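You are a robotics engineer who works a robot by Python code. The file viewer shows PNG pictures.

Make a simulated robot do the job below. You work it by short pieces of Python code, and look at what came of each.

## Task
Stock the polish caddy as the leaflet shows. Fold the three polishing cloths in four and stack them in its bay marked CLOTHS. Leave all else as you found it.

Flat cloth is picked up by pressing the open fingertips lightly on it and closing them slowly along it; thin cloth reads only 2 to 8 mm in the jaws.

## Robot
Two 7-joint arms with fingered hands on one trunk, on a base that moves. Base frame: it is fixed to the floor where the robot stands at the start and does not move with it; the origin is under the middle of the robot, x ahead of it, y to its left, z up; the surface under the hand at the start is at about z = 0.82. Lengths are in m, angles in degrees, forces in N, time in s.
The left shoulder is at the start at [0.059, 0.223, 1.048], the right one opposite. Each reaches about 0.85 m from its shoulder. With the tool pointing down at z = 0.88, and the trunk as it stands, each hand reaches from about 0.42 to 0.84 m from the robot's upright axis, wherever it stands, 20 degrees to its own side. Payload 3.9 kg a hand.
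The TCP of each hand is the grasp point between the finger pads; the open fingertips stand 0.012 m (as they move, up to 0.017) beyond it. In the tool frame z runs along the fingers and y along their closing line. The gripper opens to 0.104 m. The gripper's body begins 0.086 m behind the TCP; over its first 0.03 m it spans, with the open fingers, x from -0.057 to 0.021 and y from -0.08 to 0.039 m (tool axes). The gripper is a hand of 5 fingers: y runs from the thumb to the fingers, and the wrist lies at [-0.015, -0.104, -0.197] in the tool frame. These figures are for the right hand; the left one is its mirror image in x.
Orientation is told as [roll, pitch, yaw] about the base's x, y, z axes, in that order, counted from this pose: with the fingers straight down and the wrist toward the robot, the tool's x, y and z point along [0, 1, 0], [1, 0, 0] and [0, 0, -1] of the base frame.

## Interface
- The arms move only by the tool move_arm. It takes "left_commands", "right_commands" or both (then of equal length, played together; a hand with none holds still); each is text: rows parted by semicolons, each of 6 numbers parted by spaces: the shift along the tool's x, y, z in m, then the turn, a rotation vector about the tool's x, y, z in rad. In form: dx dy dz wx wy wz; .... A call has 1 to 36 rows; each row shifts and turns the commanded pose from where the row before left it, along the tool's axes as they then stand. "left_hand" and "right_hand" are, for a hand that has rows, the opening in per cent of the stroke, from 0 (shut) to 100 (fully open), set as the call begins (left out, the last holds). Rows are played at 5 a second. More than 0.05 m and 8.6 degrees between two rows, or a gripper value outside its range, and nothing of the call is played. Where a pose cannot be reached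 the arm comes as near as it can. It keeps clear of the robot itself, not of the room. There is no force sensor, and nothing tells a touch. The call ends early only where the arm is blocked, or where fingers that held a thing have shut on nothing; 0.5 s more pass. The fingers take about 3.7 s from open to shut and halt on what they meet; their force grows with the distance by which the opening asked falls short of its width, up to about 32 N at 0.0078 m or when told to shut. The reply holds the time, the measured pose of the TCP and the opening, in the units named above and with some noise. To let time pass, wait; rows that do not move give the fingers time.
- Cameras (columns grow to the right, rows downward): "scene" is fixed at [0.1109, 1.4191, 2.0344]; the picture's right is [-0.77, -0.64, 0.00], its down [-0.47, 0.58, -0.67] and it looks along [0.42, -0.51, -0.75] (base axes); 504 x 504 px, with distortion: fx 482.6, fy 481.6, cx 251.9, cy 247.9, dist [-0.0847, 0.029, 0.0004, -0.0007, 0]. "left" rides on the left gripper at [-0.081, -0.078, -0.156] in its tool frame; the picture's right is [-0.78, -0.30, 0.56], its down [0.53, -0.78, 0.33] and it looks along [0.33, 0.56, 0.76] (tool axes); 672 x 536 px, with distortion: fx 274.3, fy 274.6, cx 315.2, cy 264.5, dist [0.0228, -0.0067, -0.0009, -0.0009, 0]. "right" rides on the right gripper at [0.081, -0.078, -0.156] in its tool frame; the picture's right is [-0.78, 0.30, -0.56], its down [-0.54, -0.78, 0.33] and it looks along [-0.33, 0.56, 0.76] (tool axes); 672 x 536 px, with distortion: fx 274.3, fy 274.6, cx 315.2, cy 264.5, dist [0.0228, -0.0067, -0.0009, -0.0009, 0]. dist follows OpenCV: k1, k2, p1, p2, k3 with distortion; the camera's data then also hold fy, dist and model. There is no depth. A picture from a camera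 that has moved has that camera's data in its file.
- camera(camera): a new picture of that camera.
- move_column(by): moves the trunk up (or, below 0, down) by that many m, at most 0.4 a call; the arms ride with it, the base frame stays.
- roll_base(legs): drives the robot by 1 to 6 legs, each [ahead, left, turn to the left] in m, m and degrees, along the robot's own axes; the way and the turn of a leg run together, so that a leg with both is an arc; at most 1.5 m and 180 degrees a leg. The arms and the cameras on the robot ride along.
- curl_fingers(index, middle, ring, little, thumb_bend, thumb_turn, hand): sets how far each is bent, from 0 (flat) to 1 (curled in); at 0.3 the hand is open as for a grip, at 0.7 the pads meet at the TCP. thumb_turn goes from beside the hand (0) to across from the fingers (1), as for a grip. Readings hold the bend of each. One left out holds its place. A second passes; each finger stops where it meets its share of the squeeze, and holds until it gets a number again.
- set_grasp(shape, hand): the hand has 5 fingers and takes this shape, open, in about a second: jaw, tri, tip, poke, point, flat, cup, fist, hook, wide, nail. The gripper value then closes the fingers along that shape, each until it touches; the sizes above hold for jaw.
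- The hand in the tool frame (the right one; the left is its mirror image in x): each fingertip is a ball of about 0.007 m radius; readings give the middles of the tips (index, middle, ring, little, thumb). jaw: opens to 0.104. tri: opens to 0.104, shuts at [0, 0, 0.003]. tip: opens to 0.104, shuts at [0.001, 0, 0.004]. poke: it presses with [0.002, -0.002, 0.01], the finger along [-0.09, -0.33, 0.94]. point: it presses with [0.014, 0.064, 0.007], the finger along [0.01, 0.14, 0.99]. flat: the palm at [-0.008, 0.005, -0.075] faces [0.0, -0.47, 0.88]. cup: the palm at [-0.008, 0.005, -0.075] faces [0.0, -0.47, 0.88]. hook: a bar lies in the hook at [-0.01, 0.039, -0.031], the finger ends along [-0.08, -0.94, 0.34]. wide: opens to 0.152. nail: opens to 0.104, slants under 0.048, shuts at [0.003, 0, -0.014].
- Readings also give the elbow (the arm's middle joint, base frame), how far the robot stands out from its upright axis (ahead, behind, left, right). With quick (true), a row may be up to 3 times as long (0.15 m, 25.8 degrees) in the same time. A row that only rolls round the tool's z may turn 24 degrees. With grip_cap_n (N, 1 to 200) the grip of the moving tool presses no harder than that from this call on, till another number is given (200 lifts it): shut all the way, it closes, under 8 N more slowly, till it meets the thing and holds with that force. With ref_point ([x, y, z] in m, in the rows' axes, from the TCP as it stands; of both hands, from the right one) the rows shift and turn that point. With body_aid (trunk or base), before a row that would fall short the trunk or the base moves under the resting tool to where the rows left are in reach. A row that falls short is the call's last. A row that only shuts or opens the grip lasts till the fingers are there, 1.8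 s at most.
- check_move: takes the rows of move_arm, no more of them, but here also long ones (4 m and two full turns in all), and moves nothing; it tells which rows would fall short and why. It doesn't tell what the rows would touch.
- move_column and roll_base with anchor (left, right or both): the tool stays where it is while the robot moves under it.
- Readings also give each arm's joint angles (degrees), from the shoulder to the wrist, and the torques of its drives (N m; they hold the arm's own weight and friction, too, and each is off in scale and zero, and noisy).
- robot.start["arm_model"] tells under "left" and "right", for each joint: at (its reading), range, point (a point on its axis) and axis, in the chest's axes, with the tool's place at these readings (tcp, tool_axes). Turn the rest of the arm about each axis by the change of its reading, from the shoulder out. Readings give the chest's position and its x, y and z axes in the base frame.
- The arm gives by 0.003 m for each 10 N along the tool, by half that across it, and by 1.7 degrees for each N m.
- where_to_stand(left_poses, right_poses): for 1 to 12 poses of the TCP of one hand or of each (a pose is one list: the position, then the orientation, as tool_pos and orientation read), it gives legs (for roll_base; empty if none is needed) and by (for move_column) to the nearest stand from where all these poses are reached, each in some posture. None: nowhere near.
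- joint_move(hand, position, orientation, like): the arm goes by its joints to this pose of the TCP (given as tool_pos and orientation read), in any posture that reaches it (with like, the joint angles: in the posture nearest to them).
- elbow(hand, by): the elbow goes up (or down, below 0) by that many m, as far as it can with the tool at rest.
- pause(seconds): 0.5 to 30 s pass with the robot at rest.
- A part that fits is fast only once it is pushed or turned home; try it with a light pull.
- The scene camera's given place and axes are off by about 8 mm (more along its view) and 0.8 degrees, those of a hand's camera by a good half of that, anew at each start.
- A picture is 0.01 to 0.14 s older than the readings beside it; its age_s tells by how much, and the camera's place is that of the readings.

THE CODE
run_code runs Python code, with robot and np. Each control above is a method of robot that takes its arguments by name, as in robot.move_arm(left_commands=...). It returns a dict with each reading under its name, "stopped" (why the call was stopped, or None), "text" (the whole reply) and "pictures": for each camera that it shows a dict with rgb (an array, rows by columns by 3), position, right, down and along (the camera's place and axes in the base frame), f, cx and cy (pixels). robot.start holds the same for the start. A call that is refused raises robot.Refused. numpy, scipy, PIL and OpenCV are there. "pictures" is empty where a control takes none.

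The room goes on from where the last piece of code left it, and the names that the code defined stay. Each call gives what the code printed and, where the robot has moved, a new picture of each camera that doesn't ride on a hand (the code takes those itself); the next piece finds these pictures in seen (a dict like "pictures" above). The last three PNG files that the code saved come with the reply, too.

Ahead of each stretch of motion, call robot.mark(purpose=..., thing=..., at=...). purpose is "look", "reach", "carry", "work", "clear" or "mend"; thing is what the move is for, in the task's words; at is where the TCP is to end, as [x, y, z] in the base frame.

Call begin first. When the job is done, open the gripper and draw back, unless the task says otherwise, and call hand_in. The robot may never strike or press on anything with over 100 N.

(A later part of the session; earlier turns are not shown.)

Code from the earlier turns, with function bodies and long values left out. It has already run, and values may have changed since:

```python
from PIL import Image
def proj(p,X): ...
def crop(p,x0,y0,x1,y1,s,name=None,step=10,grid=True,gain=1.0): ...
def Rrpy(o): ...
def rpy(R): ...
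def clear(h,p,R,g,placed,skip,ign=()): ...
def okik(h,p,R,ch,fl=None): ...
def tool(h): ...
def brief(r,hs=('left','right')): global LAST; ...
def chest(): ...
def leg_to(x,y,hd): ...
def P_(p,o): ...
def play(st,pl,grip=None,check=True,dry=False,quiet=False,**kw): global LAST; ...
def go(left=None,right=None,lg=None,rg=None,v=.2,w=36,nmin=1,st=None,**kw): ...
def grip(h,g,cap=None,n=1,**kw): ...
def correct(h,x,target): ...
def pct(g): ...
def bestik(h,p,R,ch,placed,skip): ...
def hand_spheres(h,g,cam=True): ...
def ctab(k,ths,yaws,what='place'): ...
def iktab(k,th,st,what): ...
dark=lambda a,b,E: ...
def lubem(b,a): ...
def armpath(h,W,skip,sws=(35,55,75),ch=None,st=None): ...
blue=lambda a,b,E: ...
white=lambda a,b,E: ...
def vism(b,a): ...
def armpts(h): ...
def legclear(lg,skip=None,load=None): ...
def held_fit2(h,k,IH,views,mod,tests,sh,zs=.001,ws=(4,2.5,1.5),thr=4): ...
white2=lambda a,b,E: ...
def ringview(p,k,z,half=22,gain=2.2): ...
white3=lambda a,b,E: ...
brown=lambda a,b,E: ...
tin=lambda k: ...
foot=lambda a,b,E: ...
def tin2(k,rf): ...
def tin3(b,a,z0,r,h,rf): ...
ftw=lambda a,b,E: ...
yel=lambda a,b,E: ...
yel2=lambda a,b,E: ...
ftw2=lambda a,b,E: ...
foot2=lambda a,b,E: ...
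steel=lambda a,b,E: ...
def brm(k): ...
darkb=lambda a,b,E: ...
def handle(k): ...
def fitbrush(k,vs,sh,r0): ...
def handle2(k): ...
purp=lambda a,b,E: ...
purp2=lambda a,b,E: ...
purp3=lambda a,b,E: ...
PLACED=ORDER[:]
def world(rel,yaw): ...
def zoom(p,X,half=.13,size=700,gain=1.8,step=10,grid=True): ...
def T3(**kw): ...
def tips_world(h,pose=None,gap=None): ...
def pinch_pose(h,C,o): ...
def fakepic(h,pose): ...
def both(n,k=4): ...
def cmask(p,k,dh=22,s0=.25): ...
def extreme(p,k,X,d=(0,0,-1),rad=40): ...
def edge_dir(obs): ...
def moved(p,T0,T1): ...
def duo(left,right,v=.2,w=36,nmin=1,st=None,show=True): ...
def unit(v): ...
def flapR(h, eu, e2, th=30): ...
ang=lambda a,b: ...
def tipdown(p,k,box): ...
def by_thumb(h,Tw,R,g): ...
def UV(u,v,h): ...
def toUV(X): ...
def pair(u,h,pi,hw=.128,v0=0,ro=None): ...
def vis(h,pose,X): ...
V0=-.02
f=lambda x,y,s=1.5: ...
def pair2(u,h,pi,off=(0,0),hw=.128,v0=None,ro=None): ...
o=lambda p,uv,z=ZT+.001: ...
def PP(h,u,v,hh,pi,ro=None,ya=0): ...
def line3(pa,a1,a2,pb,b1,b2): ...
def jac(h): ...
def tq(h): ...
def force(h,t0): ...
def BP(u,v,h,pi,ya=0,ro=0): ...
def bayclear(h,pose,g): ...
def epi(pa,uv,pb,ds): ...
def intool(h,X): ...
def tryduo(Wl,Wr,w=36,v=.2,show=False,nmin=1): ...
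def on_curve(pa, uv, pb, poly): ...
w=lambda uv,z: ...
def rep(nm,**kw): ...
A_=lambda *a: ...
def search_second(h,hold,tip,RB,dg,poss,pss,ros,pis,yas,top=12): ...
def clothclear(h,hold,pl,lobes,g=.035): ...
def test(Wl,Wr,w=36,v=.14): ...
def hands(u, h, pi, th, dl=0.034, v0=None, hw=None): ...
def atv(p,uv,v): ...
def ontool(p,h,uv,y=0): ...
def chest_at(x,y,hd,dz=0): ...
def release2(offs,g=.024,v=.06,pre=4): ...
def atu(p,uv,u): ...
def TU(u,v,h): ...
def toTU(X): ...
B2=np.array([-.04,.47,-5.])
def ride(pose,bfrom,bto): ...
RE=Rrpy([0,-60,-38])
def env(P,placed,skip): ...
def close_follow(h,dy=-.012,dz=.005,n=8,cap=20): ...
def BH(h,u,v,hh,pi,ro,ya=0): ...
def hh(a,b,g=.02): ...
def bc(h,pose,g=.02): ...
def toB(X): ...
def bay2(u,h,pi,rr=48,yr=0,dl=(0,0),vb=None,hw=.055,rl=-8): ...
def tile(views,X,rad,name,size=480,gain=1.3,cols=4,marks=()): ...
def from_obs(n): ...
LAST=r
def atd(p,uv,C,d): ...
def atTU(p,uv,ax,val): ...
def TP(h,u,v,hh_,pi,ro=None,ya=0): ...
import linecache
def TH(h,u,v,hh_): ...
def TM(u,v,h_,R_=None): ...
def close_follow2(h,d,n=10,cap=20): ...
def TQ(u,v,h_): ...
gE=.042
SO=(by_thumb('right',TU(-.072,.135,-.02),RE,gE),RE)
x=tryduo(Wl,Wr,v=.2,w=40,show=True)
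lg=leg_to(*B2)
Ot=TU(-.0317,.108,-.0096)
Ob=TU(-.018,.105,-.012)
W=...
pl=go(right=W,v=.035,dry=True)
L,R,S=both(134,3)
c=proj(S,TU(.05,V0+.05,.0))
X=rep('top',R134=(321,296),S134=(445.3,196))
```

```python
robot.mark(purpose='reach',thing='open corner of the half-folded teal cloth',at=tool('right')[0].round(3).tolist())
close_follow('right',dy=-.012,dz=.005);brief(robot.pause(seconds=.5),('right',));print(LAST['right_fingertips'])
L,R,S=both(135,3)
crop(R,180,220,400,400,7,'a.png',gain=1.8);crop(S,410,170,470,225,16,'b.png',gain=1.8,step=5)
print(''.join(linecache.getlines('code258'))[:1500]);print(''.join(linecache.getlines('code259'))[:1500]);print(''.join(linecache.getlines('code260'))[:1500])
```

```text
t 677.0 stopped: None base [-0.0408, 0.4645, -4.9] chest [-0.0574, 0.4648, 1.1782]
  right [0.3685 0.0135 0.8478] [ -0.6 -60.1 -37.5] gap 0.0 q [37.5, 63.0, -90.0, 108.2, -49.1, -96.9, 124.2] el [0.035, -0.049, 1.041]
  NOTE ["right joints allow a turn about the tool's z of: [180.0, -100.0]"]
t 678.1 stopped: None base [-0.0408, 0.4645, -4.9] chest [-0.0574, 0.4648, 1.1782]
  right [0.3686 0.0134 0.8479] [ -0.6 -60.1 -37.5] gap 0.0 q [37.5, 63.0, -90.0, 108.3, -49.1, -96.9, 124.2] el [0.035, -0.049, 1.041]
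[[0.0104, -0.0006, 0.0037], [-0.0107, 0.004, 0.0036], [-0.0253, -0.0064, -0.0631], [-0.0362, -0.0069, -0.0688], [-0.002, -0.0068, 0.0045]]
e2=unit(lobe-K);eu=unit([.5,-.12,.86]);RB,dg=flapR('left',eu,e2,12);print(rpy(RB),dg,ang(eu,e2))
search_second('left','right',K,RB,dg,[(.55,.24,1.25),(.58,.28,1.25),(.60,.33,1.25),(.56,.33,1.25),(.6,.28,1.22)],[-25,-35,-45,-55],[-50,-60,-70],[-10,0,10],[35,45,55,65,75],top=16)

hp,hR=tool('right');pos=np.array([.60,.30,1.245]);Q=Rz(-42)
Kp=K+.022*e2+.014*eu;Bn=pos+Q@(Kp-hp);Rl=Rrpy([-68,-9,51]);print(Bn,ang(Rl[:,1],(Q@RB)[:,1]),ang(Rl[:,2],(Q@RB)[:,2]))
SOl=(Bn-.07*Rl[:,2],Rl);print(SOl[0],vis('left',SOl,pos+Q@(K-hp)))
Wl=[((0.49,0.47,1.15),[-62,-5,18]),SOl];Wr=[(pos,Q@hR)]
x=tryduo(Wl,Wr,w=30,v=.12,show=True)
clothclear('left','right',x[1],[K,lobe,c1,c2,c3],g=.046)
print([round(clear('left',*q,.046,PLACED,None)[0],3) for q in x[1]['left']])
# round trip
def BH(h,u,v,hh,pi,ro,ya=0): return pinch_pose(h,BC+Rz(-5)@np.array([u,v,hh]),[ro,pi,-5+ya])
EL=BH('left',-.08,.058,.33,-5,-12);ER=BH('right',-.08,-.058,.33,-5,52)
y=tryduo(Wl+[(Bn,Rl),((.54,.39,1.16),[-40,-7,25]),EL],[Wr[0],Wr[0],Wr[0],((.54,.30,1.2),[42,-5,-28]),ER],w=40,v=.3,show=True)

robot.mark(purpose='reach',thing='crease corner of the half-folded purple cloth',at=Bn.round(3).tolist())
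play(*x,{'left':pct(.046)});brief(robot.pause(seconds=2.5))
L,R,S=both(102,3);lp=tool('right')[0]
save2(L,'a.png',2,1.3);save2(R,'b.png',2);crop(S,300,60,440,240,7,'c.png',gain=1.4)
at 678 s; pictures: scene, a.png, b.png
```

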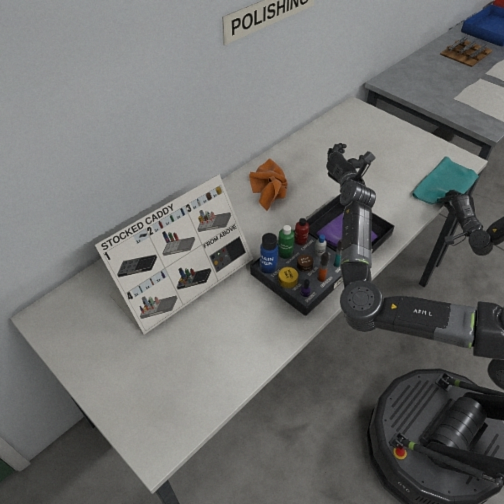

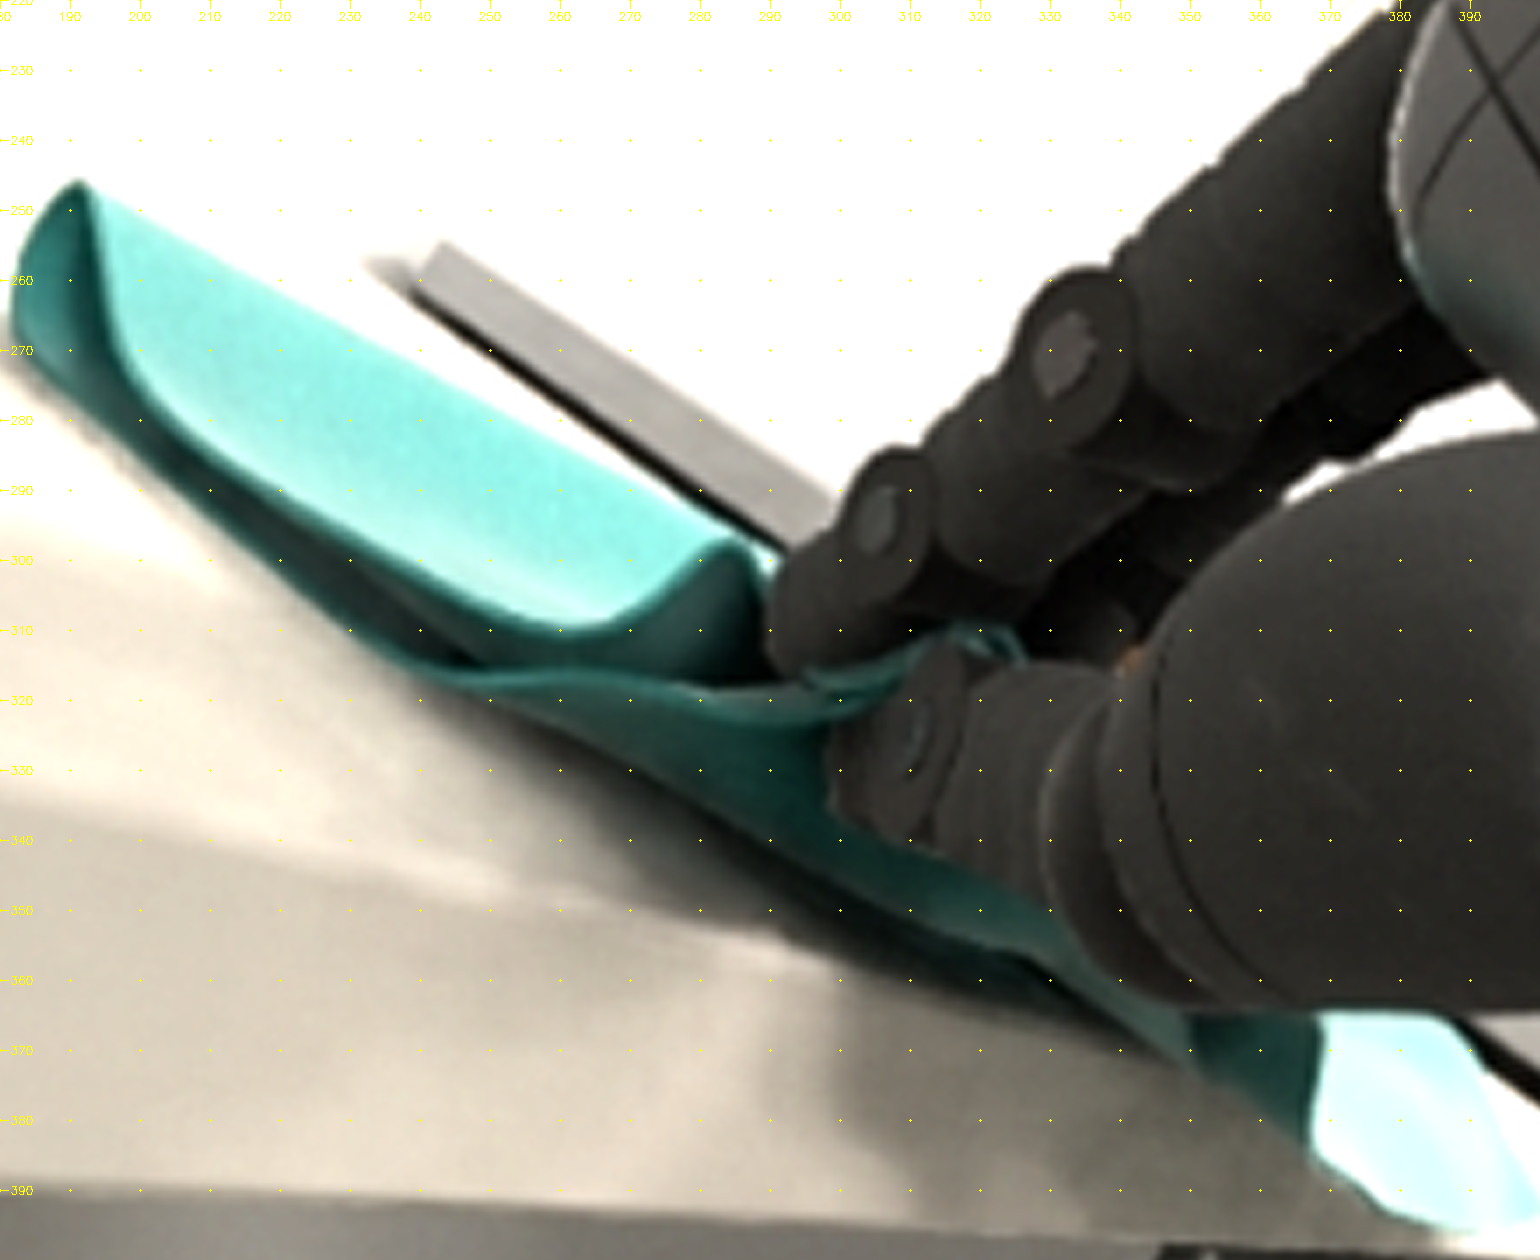

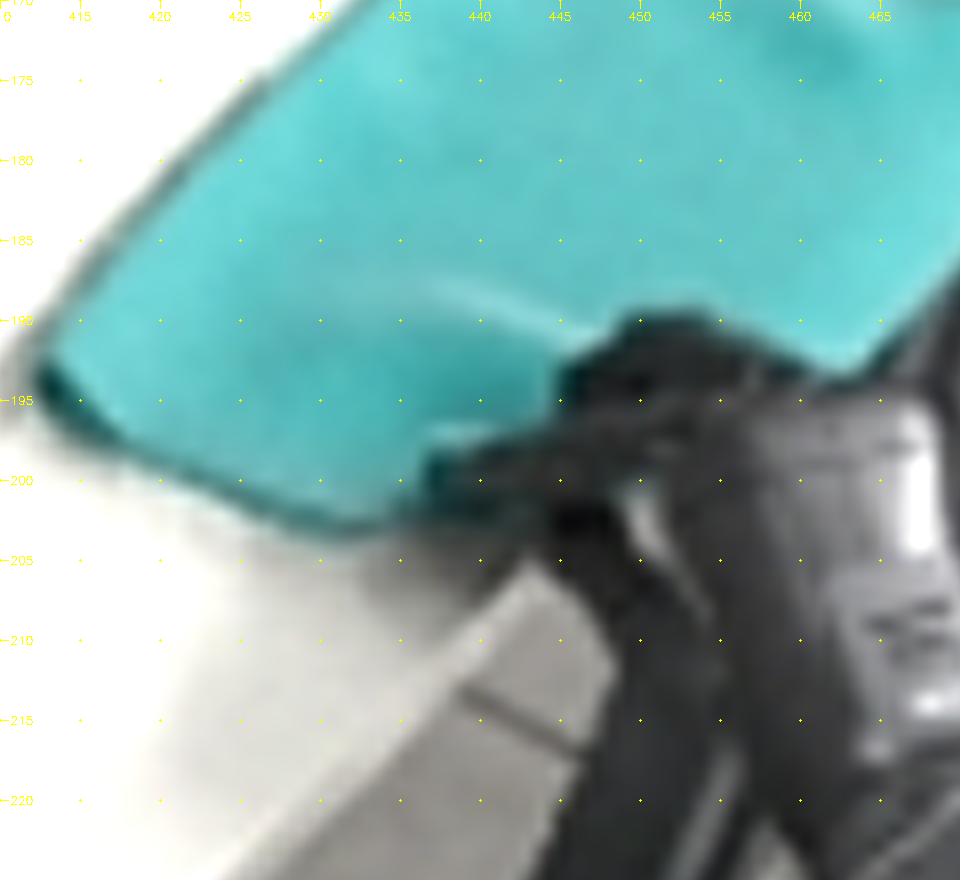

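```python
Wr=[((0.395,0.018,0.92),[6,-48,-38]),((0.45,0.04,1.05),[18,-26,-38]),((0.52,0.13,1.185),[26,-11,-44]),((0.60,0.30,1.245),[30,-5,-52])]
Wl=[((0.52,0.42,1.16),[-68,-6,16]),((0.478,0.455,1.172),[-66,-8,42])]
x=tryduo(Wl,Wr,w=36,v=.12,show=True)
Kg=np.array([.572,.37,1.14]);print(vis('left',P_(*Wl[-1]),Kg),vis('right',P_(*Wr[-1]),Kg))
print([round(clear('left',*q,.046,PLACED,None)[0],3) for q in x[1]['left']][::3])
```

```text
dist [501, 489, 474, 460, 446, 433, 420, 409, 397, 387, 377, 366, 355, 345, 334, 323, 311, 299, 286, 274, 262, 251, 240, 230, 220, 214, 210]
clear 135 rows 27
{'left': [30, 30, 30, 30, 30, 30, 30, 30, 30, 30, 30, 30, 30, 30, 30, 28, 27, 25, 23, 22, 21, 20, 19, 18, 18, 18, 17], 'right': [30, 29, 25, 21, 19, 18, 17, 18, 19, 21, 23, 26, 28, 30, 30, 30, 30, 30, 30, 30, 30, 30, 29, 28, 27, 26, 26]}
ok rows 27 dist 0.21 0.501
([398, 321], 'ok') ([246, 445], 'ok')
[np.float64(0.151), np.float64(0.153), np.float64(0.157), np.float64(0.16), np.float64(0.161), np.float64(0.162), np.float64(0.163), np.float64(0.167), np.float64(0.171)]
at 678 s; pictures: scene
```

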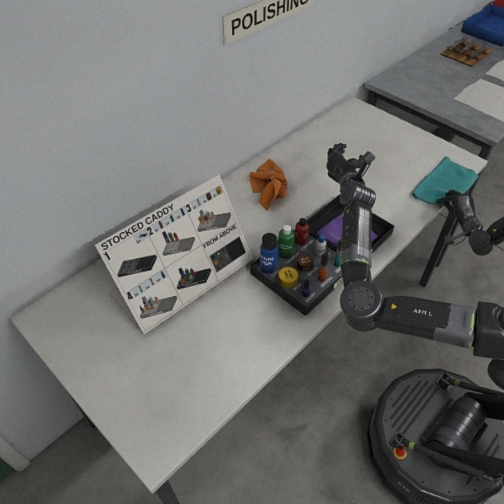

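```python
robot.mark(purpose='carry',thing='half-folded teal polishing cloth',at=[0.60,0.30,1.245])
play(*x);brief(robot.pause(seconds=2.5),())
L,R,S=both(136,3);lp=tool('right')[0]
Image.fromarray(np.hstack([crop(L,0,0,672,536,1.4,None,grid=False,gain=1.3),crop(R,0,0,672,536,1.4,None,grid=False,gain=1.3)])).save('a.png')
crop(S,300,60,440,240,6,'c.png',gain=1.4)
```

```text
t 684.9 stopped: None base [-0.0408, 0.4645, -4.9] chest [-0.0563, 0.466, 1.1783]
  left [0.4775 0.4552 1.172 ] [-66.3  -7.9  41.8] gap 0.0449 q [76.3, 27.1, -63.8, 126.8, 10.5, -99.1, 137.0] el [0.301, 0.794, 1.104]
  right [0.5983 0.299  1.2468] [ 30.1  -4.7 -52. ] gap 0.0 q [102.1, 18.1, -62.6, 73.4, 42.5, -98.8, 96.1] el [0.265, 0.13, 1.241]
  NOTE ["left joints allow a turn about the tool's z of: [360.0, -50.0]", "right joints allow a turn about the tool's z of: [50.0, -140.0]"]
t 688.1 stopped: None base [-0.0408, 0.4645, -4.9] chest [-0.0563, 0.4662, 1.1783]
at 688 s; pictures: scene, a.png, c.png
```

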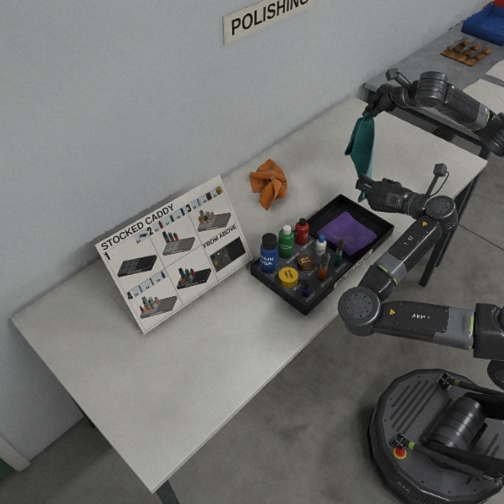

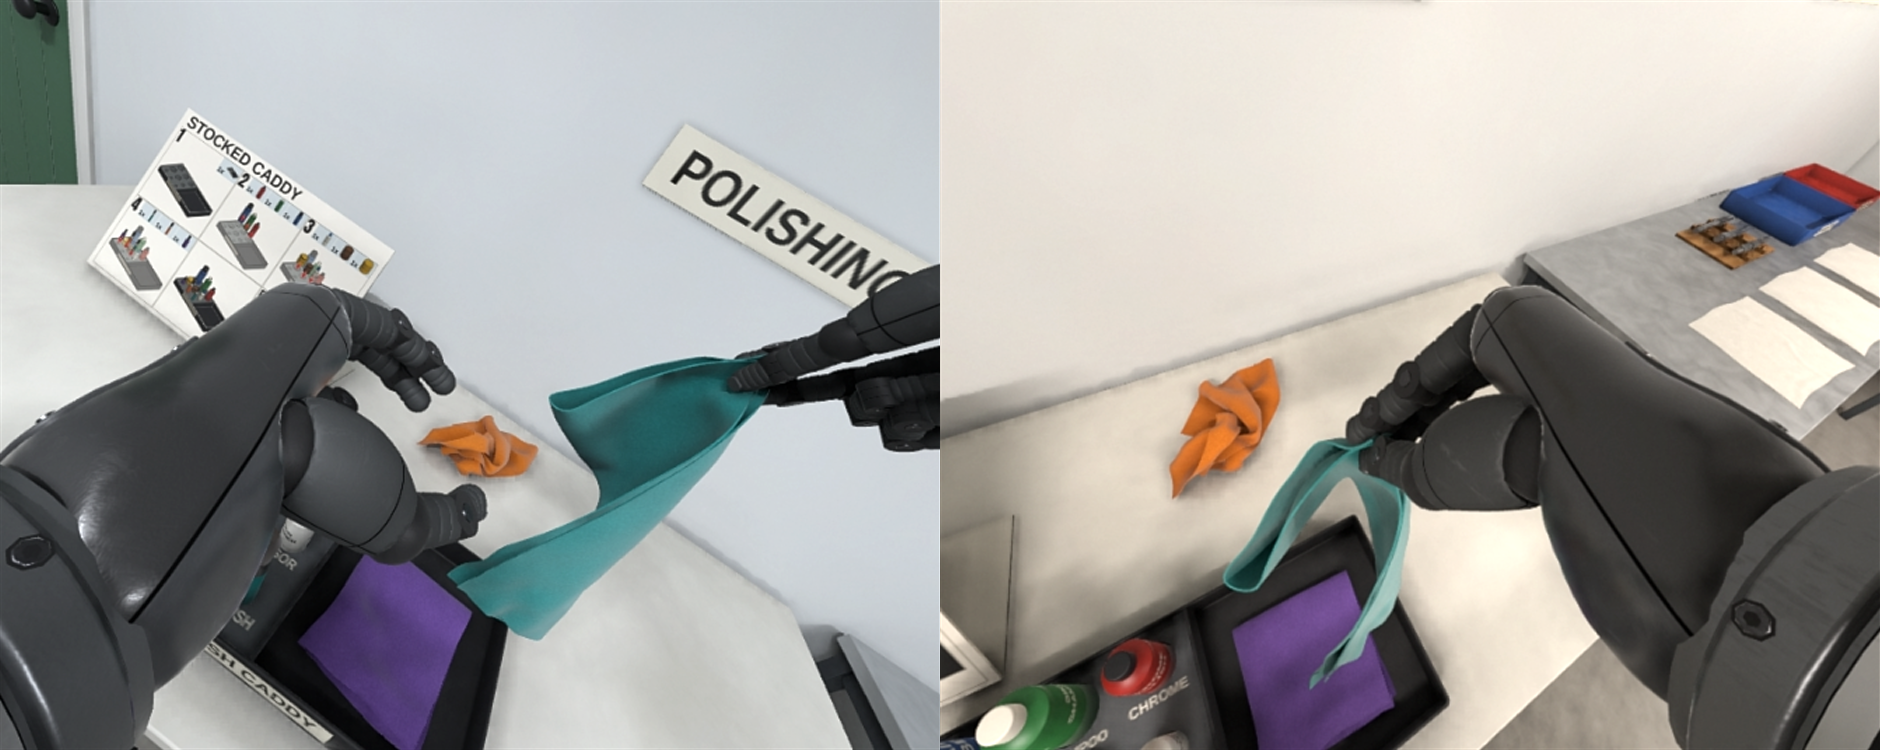

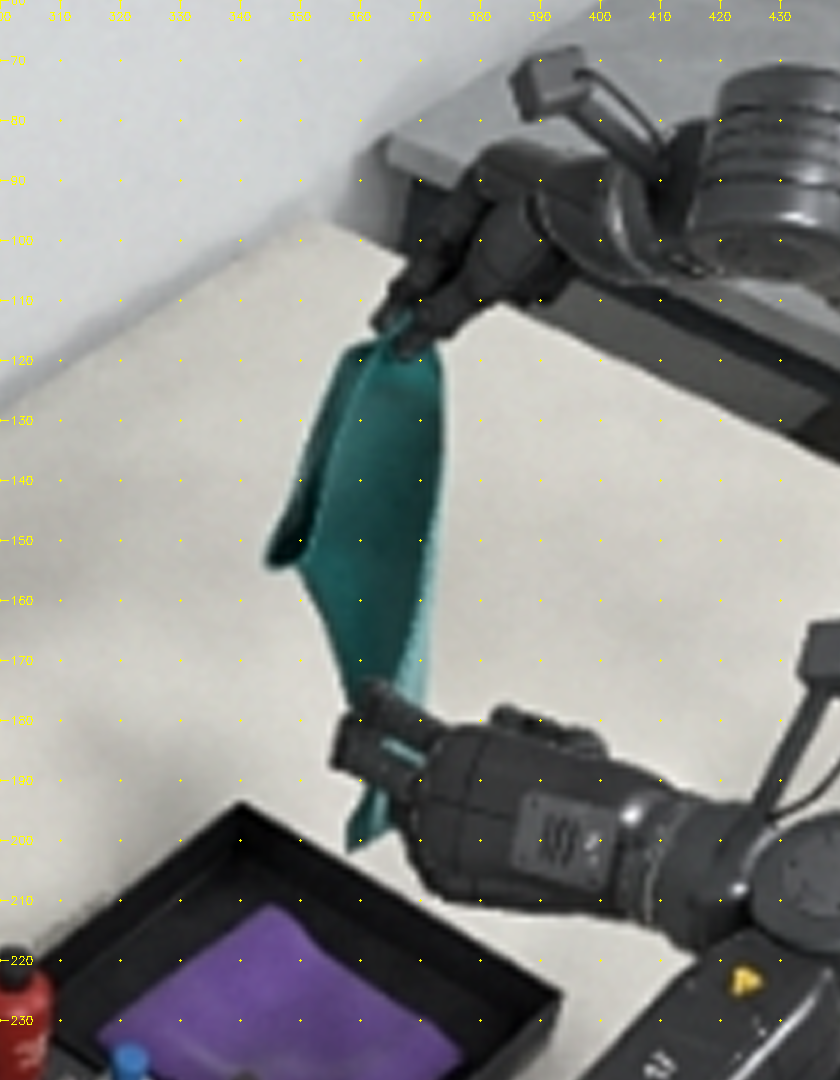

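```python
crop(L,370,235,560,400,8,'a.png',gain=1.6);crop(R,190,300,350,500,6,'b.png',gain=1.3)
K=rep('K',L136=(395,288),R136=(208,421),S136=(346,154.5))
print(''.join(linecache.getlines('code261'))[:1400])
```

```text
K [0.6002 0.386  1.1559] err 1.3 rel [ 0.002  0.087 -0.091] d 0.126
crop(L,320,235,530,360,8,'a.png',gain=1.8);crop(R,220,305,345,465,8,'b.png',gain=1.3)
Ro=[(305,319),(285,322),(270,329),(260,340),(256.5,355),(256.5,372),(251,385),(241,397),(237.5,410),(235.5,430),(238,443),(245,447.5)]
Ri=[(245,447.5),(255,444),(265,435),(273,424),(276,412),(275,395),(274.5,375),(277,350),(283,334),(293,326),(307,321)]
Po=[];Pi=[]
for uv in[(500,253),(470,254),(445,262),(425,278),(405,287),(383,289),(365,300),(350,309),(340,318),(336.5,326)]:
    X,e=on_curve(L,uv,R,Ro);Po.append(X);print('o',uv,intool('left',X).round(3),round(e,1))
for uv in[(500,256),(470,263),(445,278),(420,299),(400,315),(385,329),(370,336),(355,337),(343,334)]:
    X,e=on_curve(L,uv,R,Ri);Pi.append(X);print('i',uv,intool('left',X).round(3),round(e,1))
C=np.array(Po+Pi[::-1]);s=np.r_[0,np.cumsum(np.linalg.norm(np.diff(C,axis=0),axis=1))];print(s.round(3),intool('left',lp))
at 688 s; pictures: a.png, b.png
```

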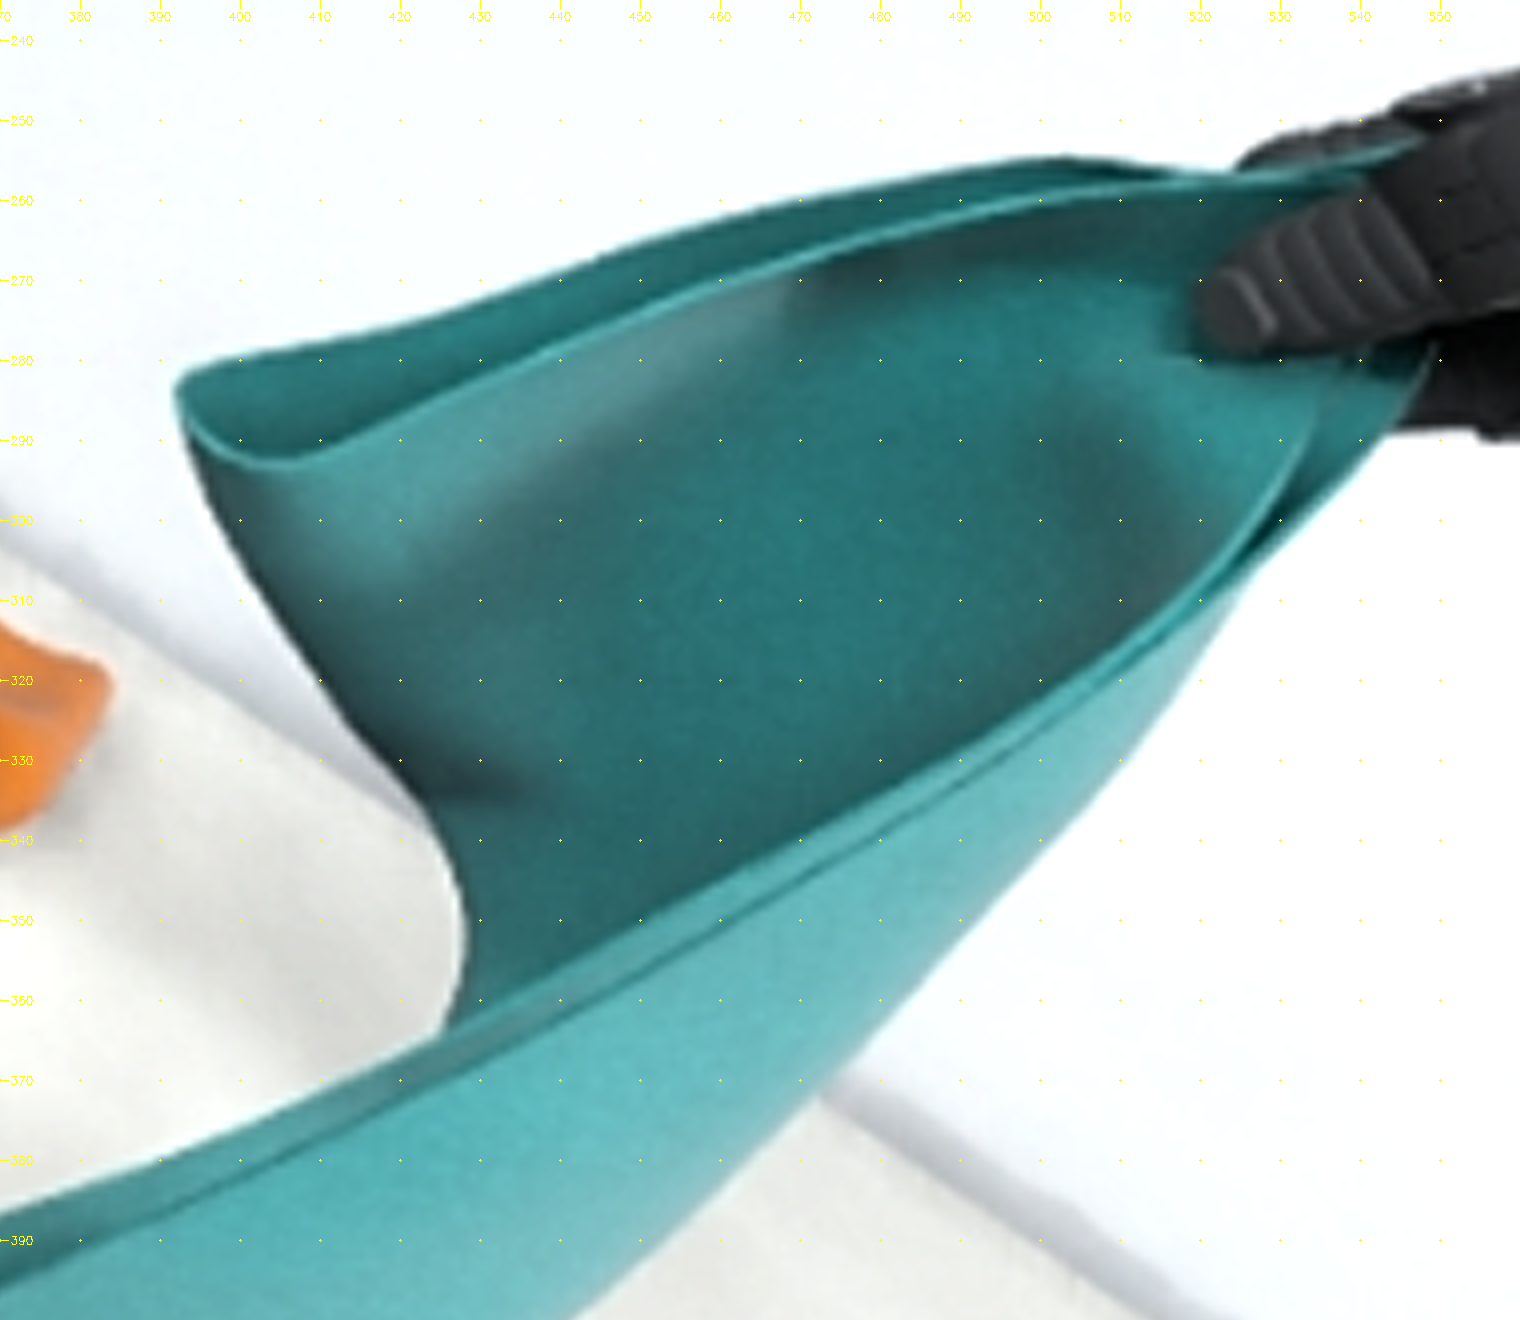

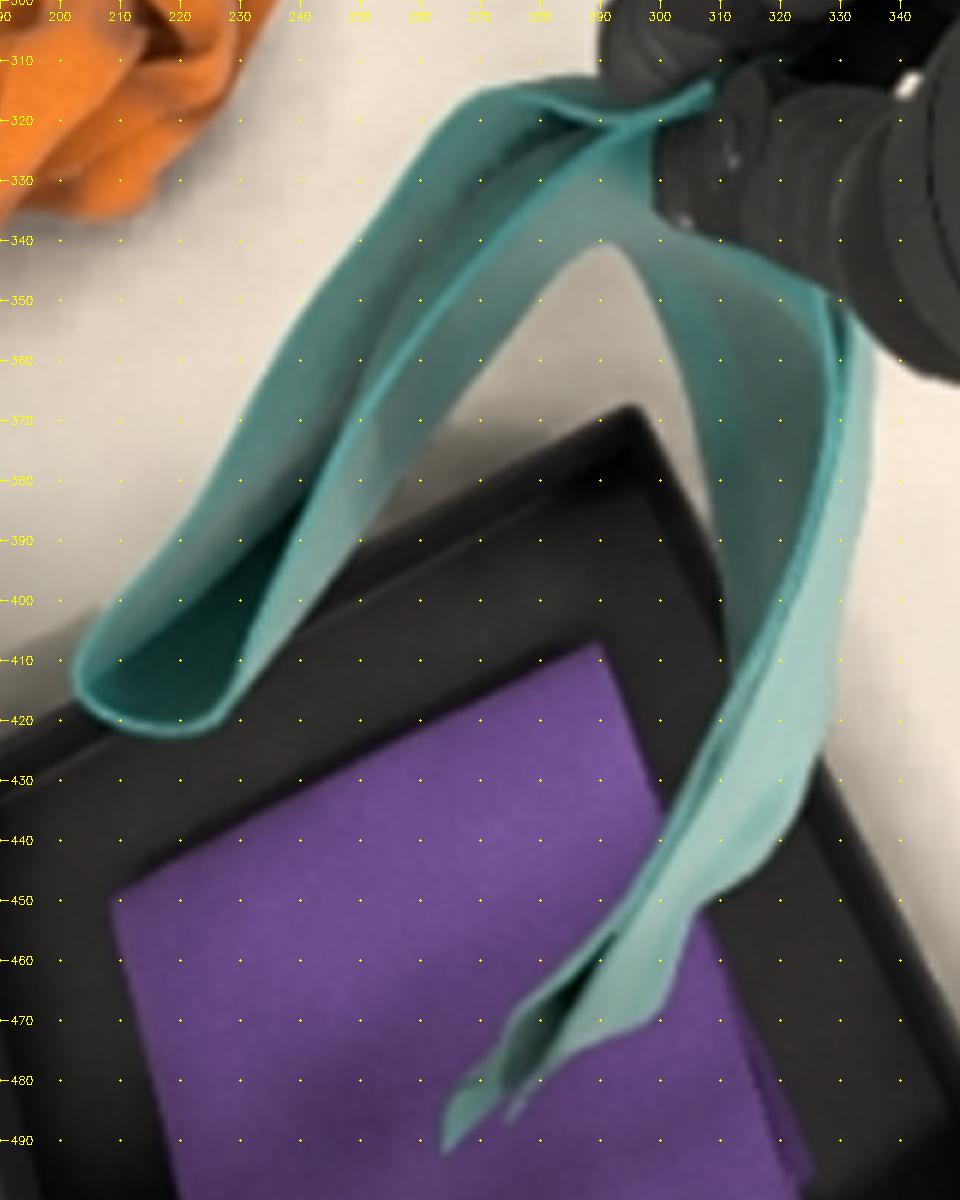

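```python
Ro=[(290,319),(280,316.5),(272,316),(262,322),(250,340),(238,357),(228,374),(215,395),(204,408),(202.3,414)]
Ri=[(295,321),(280,331),(262,352),(250,370),(240,388),(232,408),(226,420),(218,422.5),(209,420.5),(203,416)]
Po=[];Pi=[]
for uv in[(503,254.5),(470,260),(450,266),(425,274),(400,279.5),(392.5,283)]:
    X,e=on_curve(L,uv,R,Ro);Po.append(X);print('o',uv,(X-lp).round(3),round(e,1))
for uv in[(510,258.5),(490,261.5),(460,271),(430,283),(412,291),(404,293),(397,290)]:
    X,e=on_curve(L,uv,R,Ri);Pi.append(X);print('i',uv,(X-lp).round(3),round(e,1))
Rc=[(229,416),(240,401),(252,386),(265,369),(280,349),(287,341),(291,340.5),(296,345)]
Pc=[]
for uv in[(398,302),(406,315),(414,326),(423,337),(428,350)]:
    X,e=on_curve(L,uv,R,Rc);Pc.append(X);print('c',uv,(X-lp).round(3),round(e,1))
C=np.array([lp]+Po+Pi[::-1]+[lp]);s=np.r_[0,np.cumsum(np.linalg.norm(np.diff(C,axis=0),axis=1))];print(s.round(3))
o1=rep('o1',L136=(320,410),R136=(264,492));o2=rep('lobe',L136=(385,456),R136=(322,436))
```

```text
o (503, 254.5) [ 0.016  0.025 -0.007] 0.3
o (470, 260) [ 0.014  0.044 -0.027] 0.0
o (450, 266) [ 0.012  0.055 -0.042] 0.2
o (425, 274) [ 0.01   0.069 -0.062] 0.3
o (400, 279.5) [ 0.008  0.086 -0.082] 0.0
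o (392.5, 283) [ 0.008  0.09  -0.09 ] 1.3
i (510, 258.5) [ 0.002  0.025 -0.004] 0.2
i (490, 261.5) [ 0.001  0.036 -0.015] 0.2
i (460, 271) [-0.001  0.05  -0.037] 0.2
i (430, 283) [-0.006  0.066 -0.061] 0.1
i (412, 291) [-0.008  0.074 -0.078] 0.1
i (404, 293) [-0.006  0.078 -0.086] 0.2
i (397, 290) [-0.002  0.084 -0.089] 0.2
c (398, 302) [-0.001  0.074 -0.102] 2.4
c (406, 315) [ 0.01   0.053 -0.117] 0.2
c (414, 326) [ 0.022  0.031 -0.132] 0.1
c (423, 337) [ 0.037  0.005 -0.149] 0.2
c (428, 350) [ 0.05  -0.021 -0.171] 0.1
[0.    0.03  0.058 0.077 0.102 0.127 0.137 0.148 0.157 0.166 0.185 0.214 0.24  0.255 0.281]
o1 [0.5373 0.3766 0.9983] err 0.6 rel [-0.061  0.078 -0.248] d 0.267
lobe [0.5409 0.2841 0.9872] err 3.6 rel [-0.057 -0.015 -0.26 ] d 0.266
at 688 s; pictures: none, as the robot has not moved
```

```python
K=lp+[.003,.086,-.089];eu=unit([-.002,-.55,.83]);e2=unit([.012,-.037,-.029]);RB,dg=flapR('left',eu,e2,8);print(rpy(RB).round(1),dg,ang(eu,e2))
Kp=K+.021*e2+.015*eu;print((Kp-lp).round(3))
longedge=[lp+[-.04,.01,-.08],lp+[-.052,.04,-.16],o1]
for o_ in([-62,-8,14],[-64,-8,20],[-66,-8,26]):
    Rl=Rrpy(o_);P=pinch_pose('left',Kp,o_);Sx=hand_spheres('left',.046);Ph=Sx[:,:3]@Rl.T+P[0]
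    LE=np.concatenate([np.linspace(a,b,10) for a,b in zip([lp]+longedge[:-1],longedge)])
    print(o_,round(ang(Rl[:,1],RB[:,1])),round(ang(Rl[:,2],RB[:,2])),'ik',round(okik('left',*P,chest(),0)),round(okik('left',P[0]-.06*Rl[:,2],Rl,chest(),0)),'hh',hh(P,tool('right'),.046),'long edge',round((np.linalg.norm(Ph[:,None]-LE[None],axis=2)-Sx[:,3][:,None]).min()*1000))
    print([((X-P[0])@Rl).round(3).tolist() for X in Po[3:]+Pi[3:]+Pc[:3]])
```

```text
[-63.1  -8.   12. ] [ 0.1806 -0.9681  0.1737] 94.44493719049215
[ 0.008  0.062 -0.089]
[-62, -8, 14] 2 2 ik 30 30 hh 75 long edge 36
[[-0.02, 0.007, -0.015], [0.005, 0.007, -0.021], [0.015, 0.007, -0.02], [-0.023, -0.009, -0.017], [-0.004, -0.011, -0.017], [0.005, -0.009, -0.016], [0.011, -0.004, -0.018], [0.017, -0.008, -0.004], [0.02, -0.005, 0.024], [0.023, -0.0, 0.053]]
[-64, -8, 20] 8 7 ik 30 30 hh 72 long edge 34
[[-0.02, 0.008, -0.014], [0.005, 0.009, -0.02], [0.014, 0.01, -0.019], [-0.023, -0.008, -0.017], [-0.004, -0.01, -0.018], [0.005, -0.007, -0.017], [0.011, -0.002, -0.019], [0.017, -0.006, -0.005], [0.021, -0.005, 0.023], [0.024, -0.004, 0.052]]
[-66, -8, 26] 14 13 ik 30 30 hh 66 long edge 33
[[-0.021, 0.009, -0.013], [0.004, 0.011, -0.019], [0.013, 0.012, -0.018], [-0.023, -0.007, -0.017], [-0.004, -0.008, -0.018], [0.005, -0.005, -0.017], [0.01, 0.001, -0.019], [0.017, -0.004, -0.006], [0.022, -0.006, 0.022], [0.025, -0.007, 0.051]]
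at 688 s; pictures: none, as the robot has not moved
```

```python
o_=[-63,-8,17];P=pinch_pose('left',Kp,o_);Rl=P[1]
Wl=[(P[0]-.10*Rl[:,2]-.045*Rl[:,1],Rrpy([-64,-8,27])),(P[0]-.055*Rl[:,2]-.002*Rl[:,1],Rl),(P[0]-.03*Rl[:,2],Rl),P]
x=tryduo(Wl,[tool('right')],v=.09,show=True)
Cl=np.array(Po+Pi+Pc+list(LE));Sx=hand_spheres('left',.046)
print([round((np.linalg.norm((Sx[:,:3]@q[1].T+q[0])[:,None]-Cl[None],axis=2)-Sx[:,3][:,None]).min()*1000) for q in x[1]['left']])
robot.mark(purpose='reach',thing='crease corner of the half-folded teal cloth',at=P[0].round(3).tolist())
go(left=Wl,v=.09)
L,R,S=both(137,2)
crop(L,240,200,530,420,6,'a.png',gain=1.7);crop(R,150,300,345,500,6,'b.png',gain=1.3)
```

```text
dist [205, 194, 179, 165, 152, 143, 135, 128, 120, 113, 110, 109]
clear 75 rows 12
{'left': [18, 21, 24, 29, 30, 30, 30, 30, 30, 30, 30, 30], 'right': [26, 26, 26, 26, 26, 26, 26, 26, 26, 26, 26, 26]}
ok rows 12 dist 0.109 0.205
[117, 107, 95, 82, 68, 54, 41, 30, 19, 12, 8, 5]
t 691.0 stopped: None base [-0.0408, 0.4645, -4.9] chest [-0.0557, 0.4659, 1.1779]
  left [0.606  0.3637 1.1586] [-62.9  -8.   17.2] gap 0.0449 q [78.4, 20.2, -62.0, 88.9, 28.9, -52.7, 110.9] el [0.314, 0.756, 1.112]
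  NOTE ["left joints allow a turn about the tool's z of: [130.0, -120.0]"]
at 691 s; pictures: scene, a.png, b.png
```

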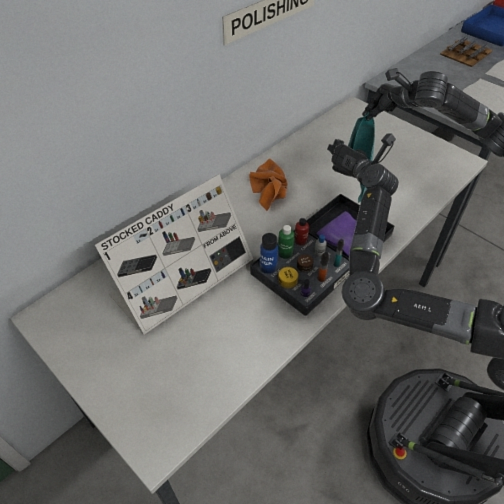

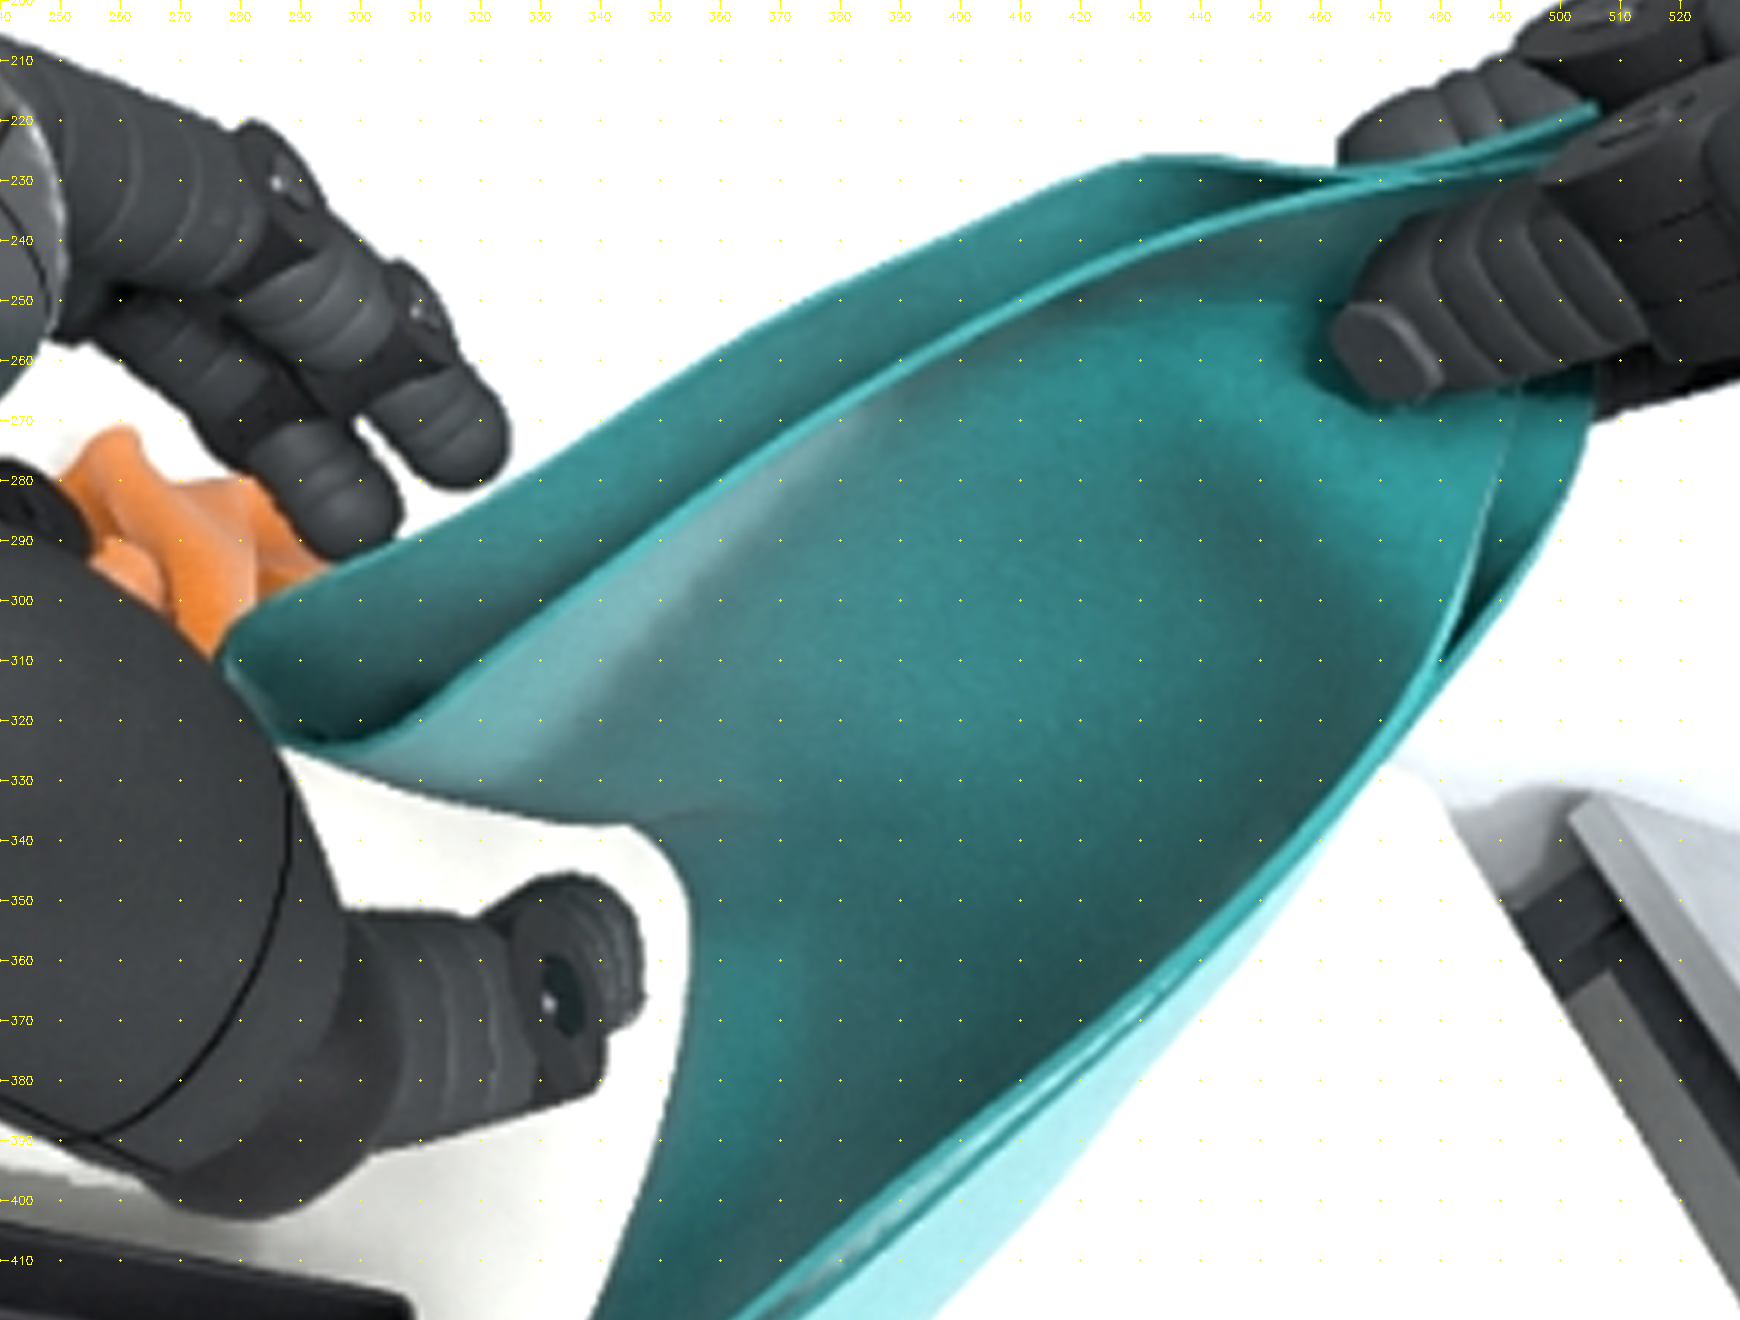

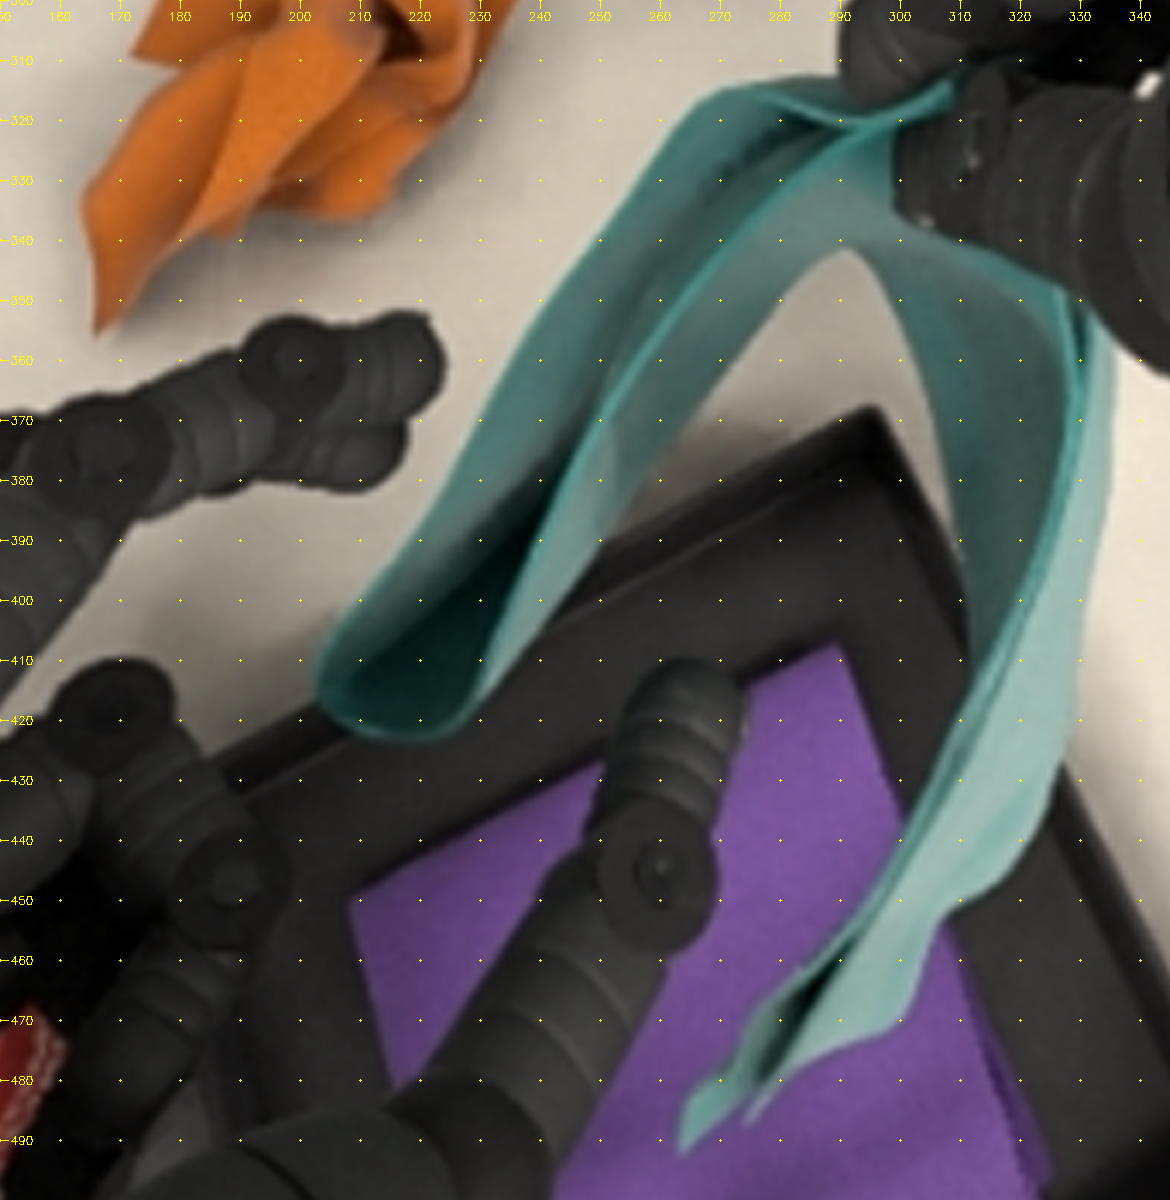

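```python
grip('left',0,cap=20);brief(robot.pause(seconds=.5),())
L,R,S=both(138,2)
crop(L,240,200,530,420,5,'a.png',gain=1.7);crop(R,170,300,345,500,5,'b.png',gain=1.3)
print(np.linalg.norm(tool('left')[0]-tool('right')[0]))
```

```text
t 693.7 stopped: None base [-0.0408, 0.4645, -4.9] chest [-0.0557, 0.4659, 1.1779]
  left [0.6059 0.3637 1.1587] [-62.9  -8.   17.2] gap 0.0 q [78.4, 20.2, -61.9, 88.9, 28.9, -52.7, 110.9] el [0.314, 0.756, 1.112]
  NOTE ["left joints allow a turn about the tool's z of: [130.0, -120.0]"]
  tips [[-0.0075, 0.0025, 0.0043], [0.0092, 0.0029, 0.0047], [0.0255, -0.007, -0.0608], [0.0361, -0.0082, -0.0657], [0.0009, -0.0114, 0.005]] bend [0.7, 0.71, 0.99, 0.99, 0.7, 1.0]
t 694.8 stopped: None base [-0.0408, 0.4645, -4.9] chest [-0.0557, 0.4659, 1.1779]
0.10941544477322754
at 697 s; pictures: scene, a.png, b.png
```

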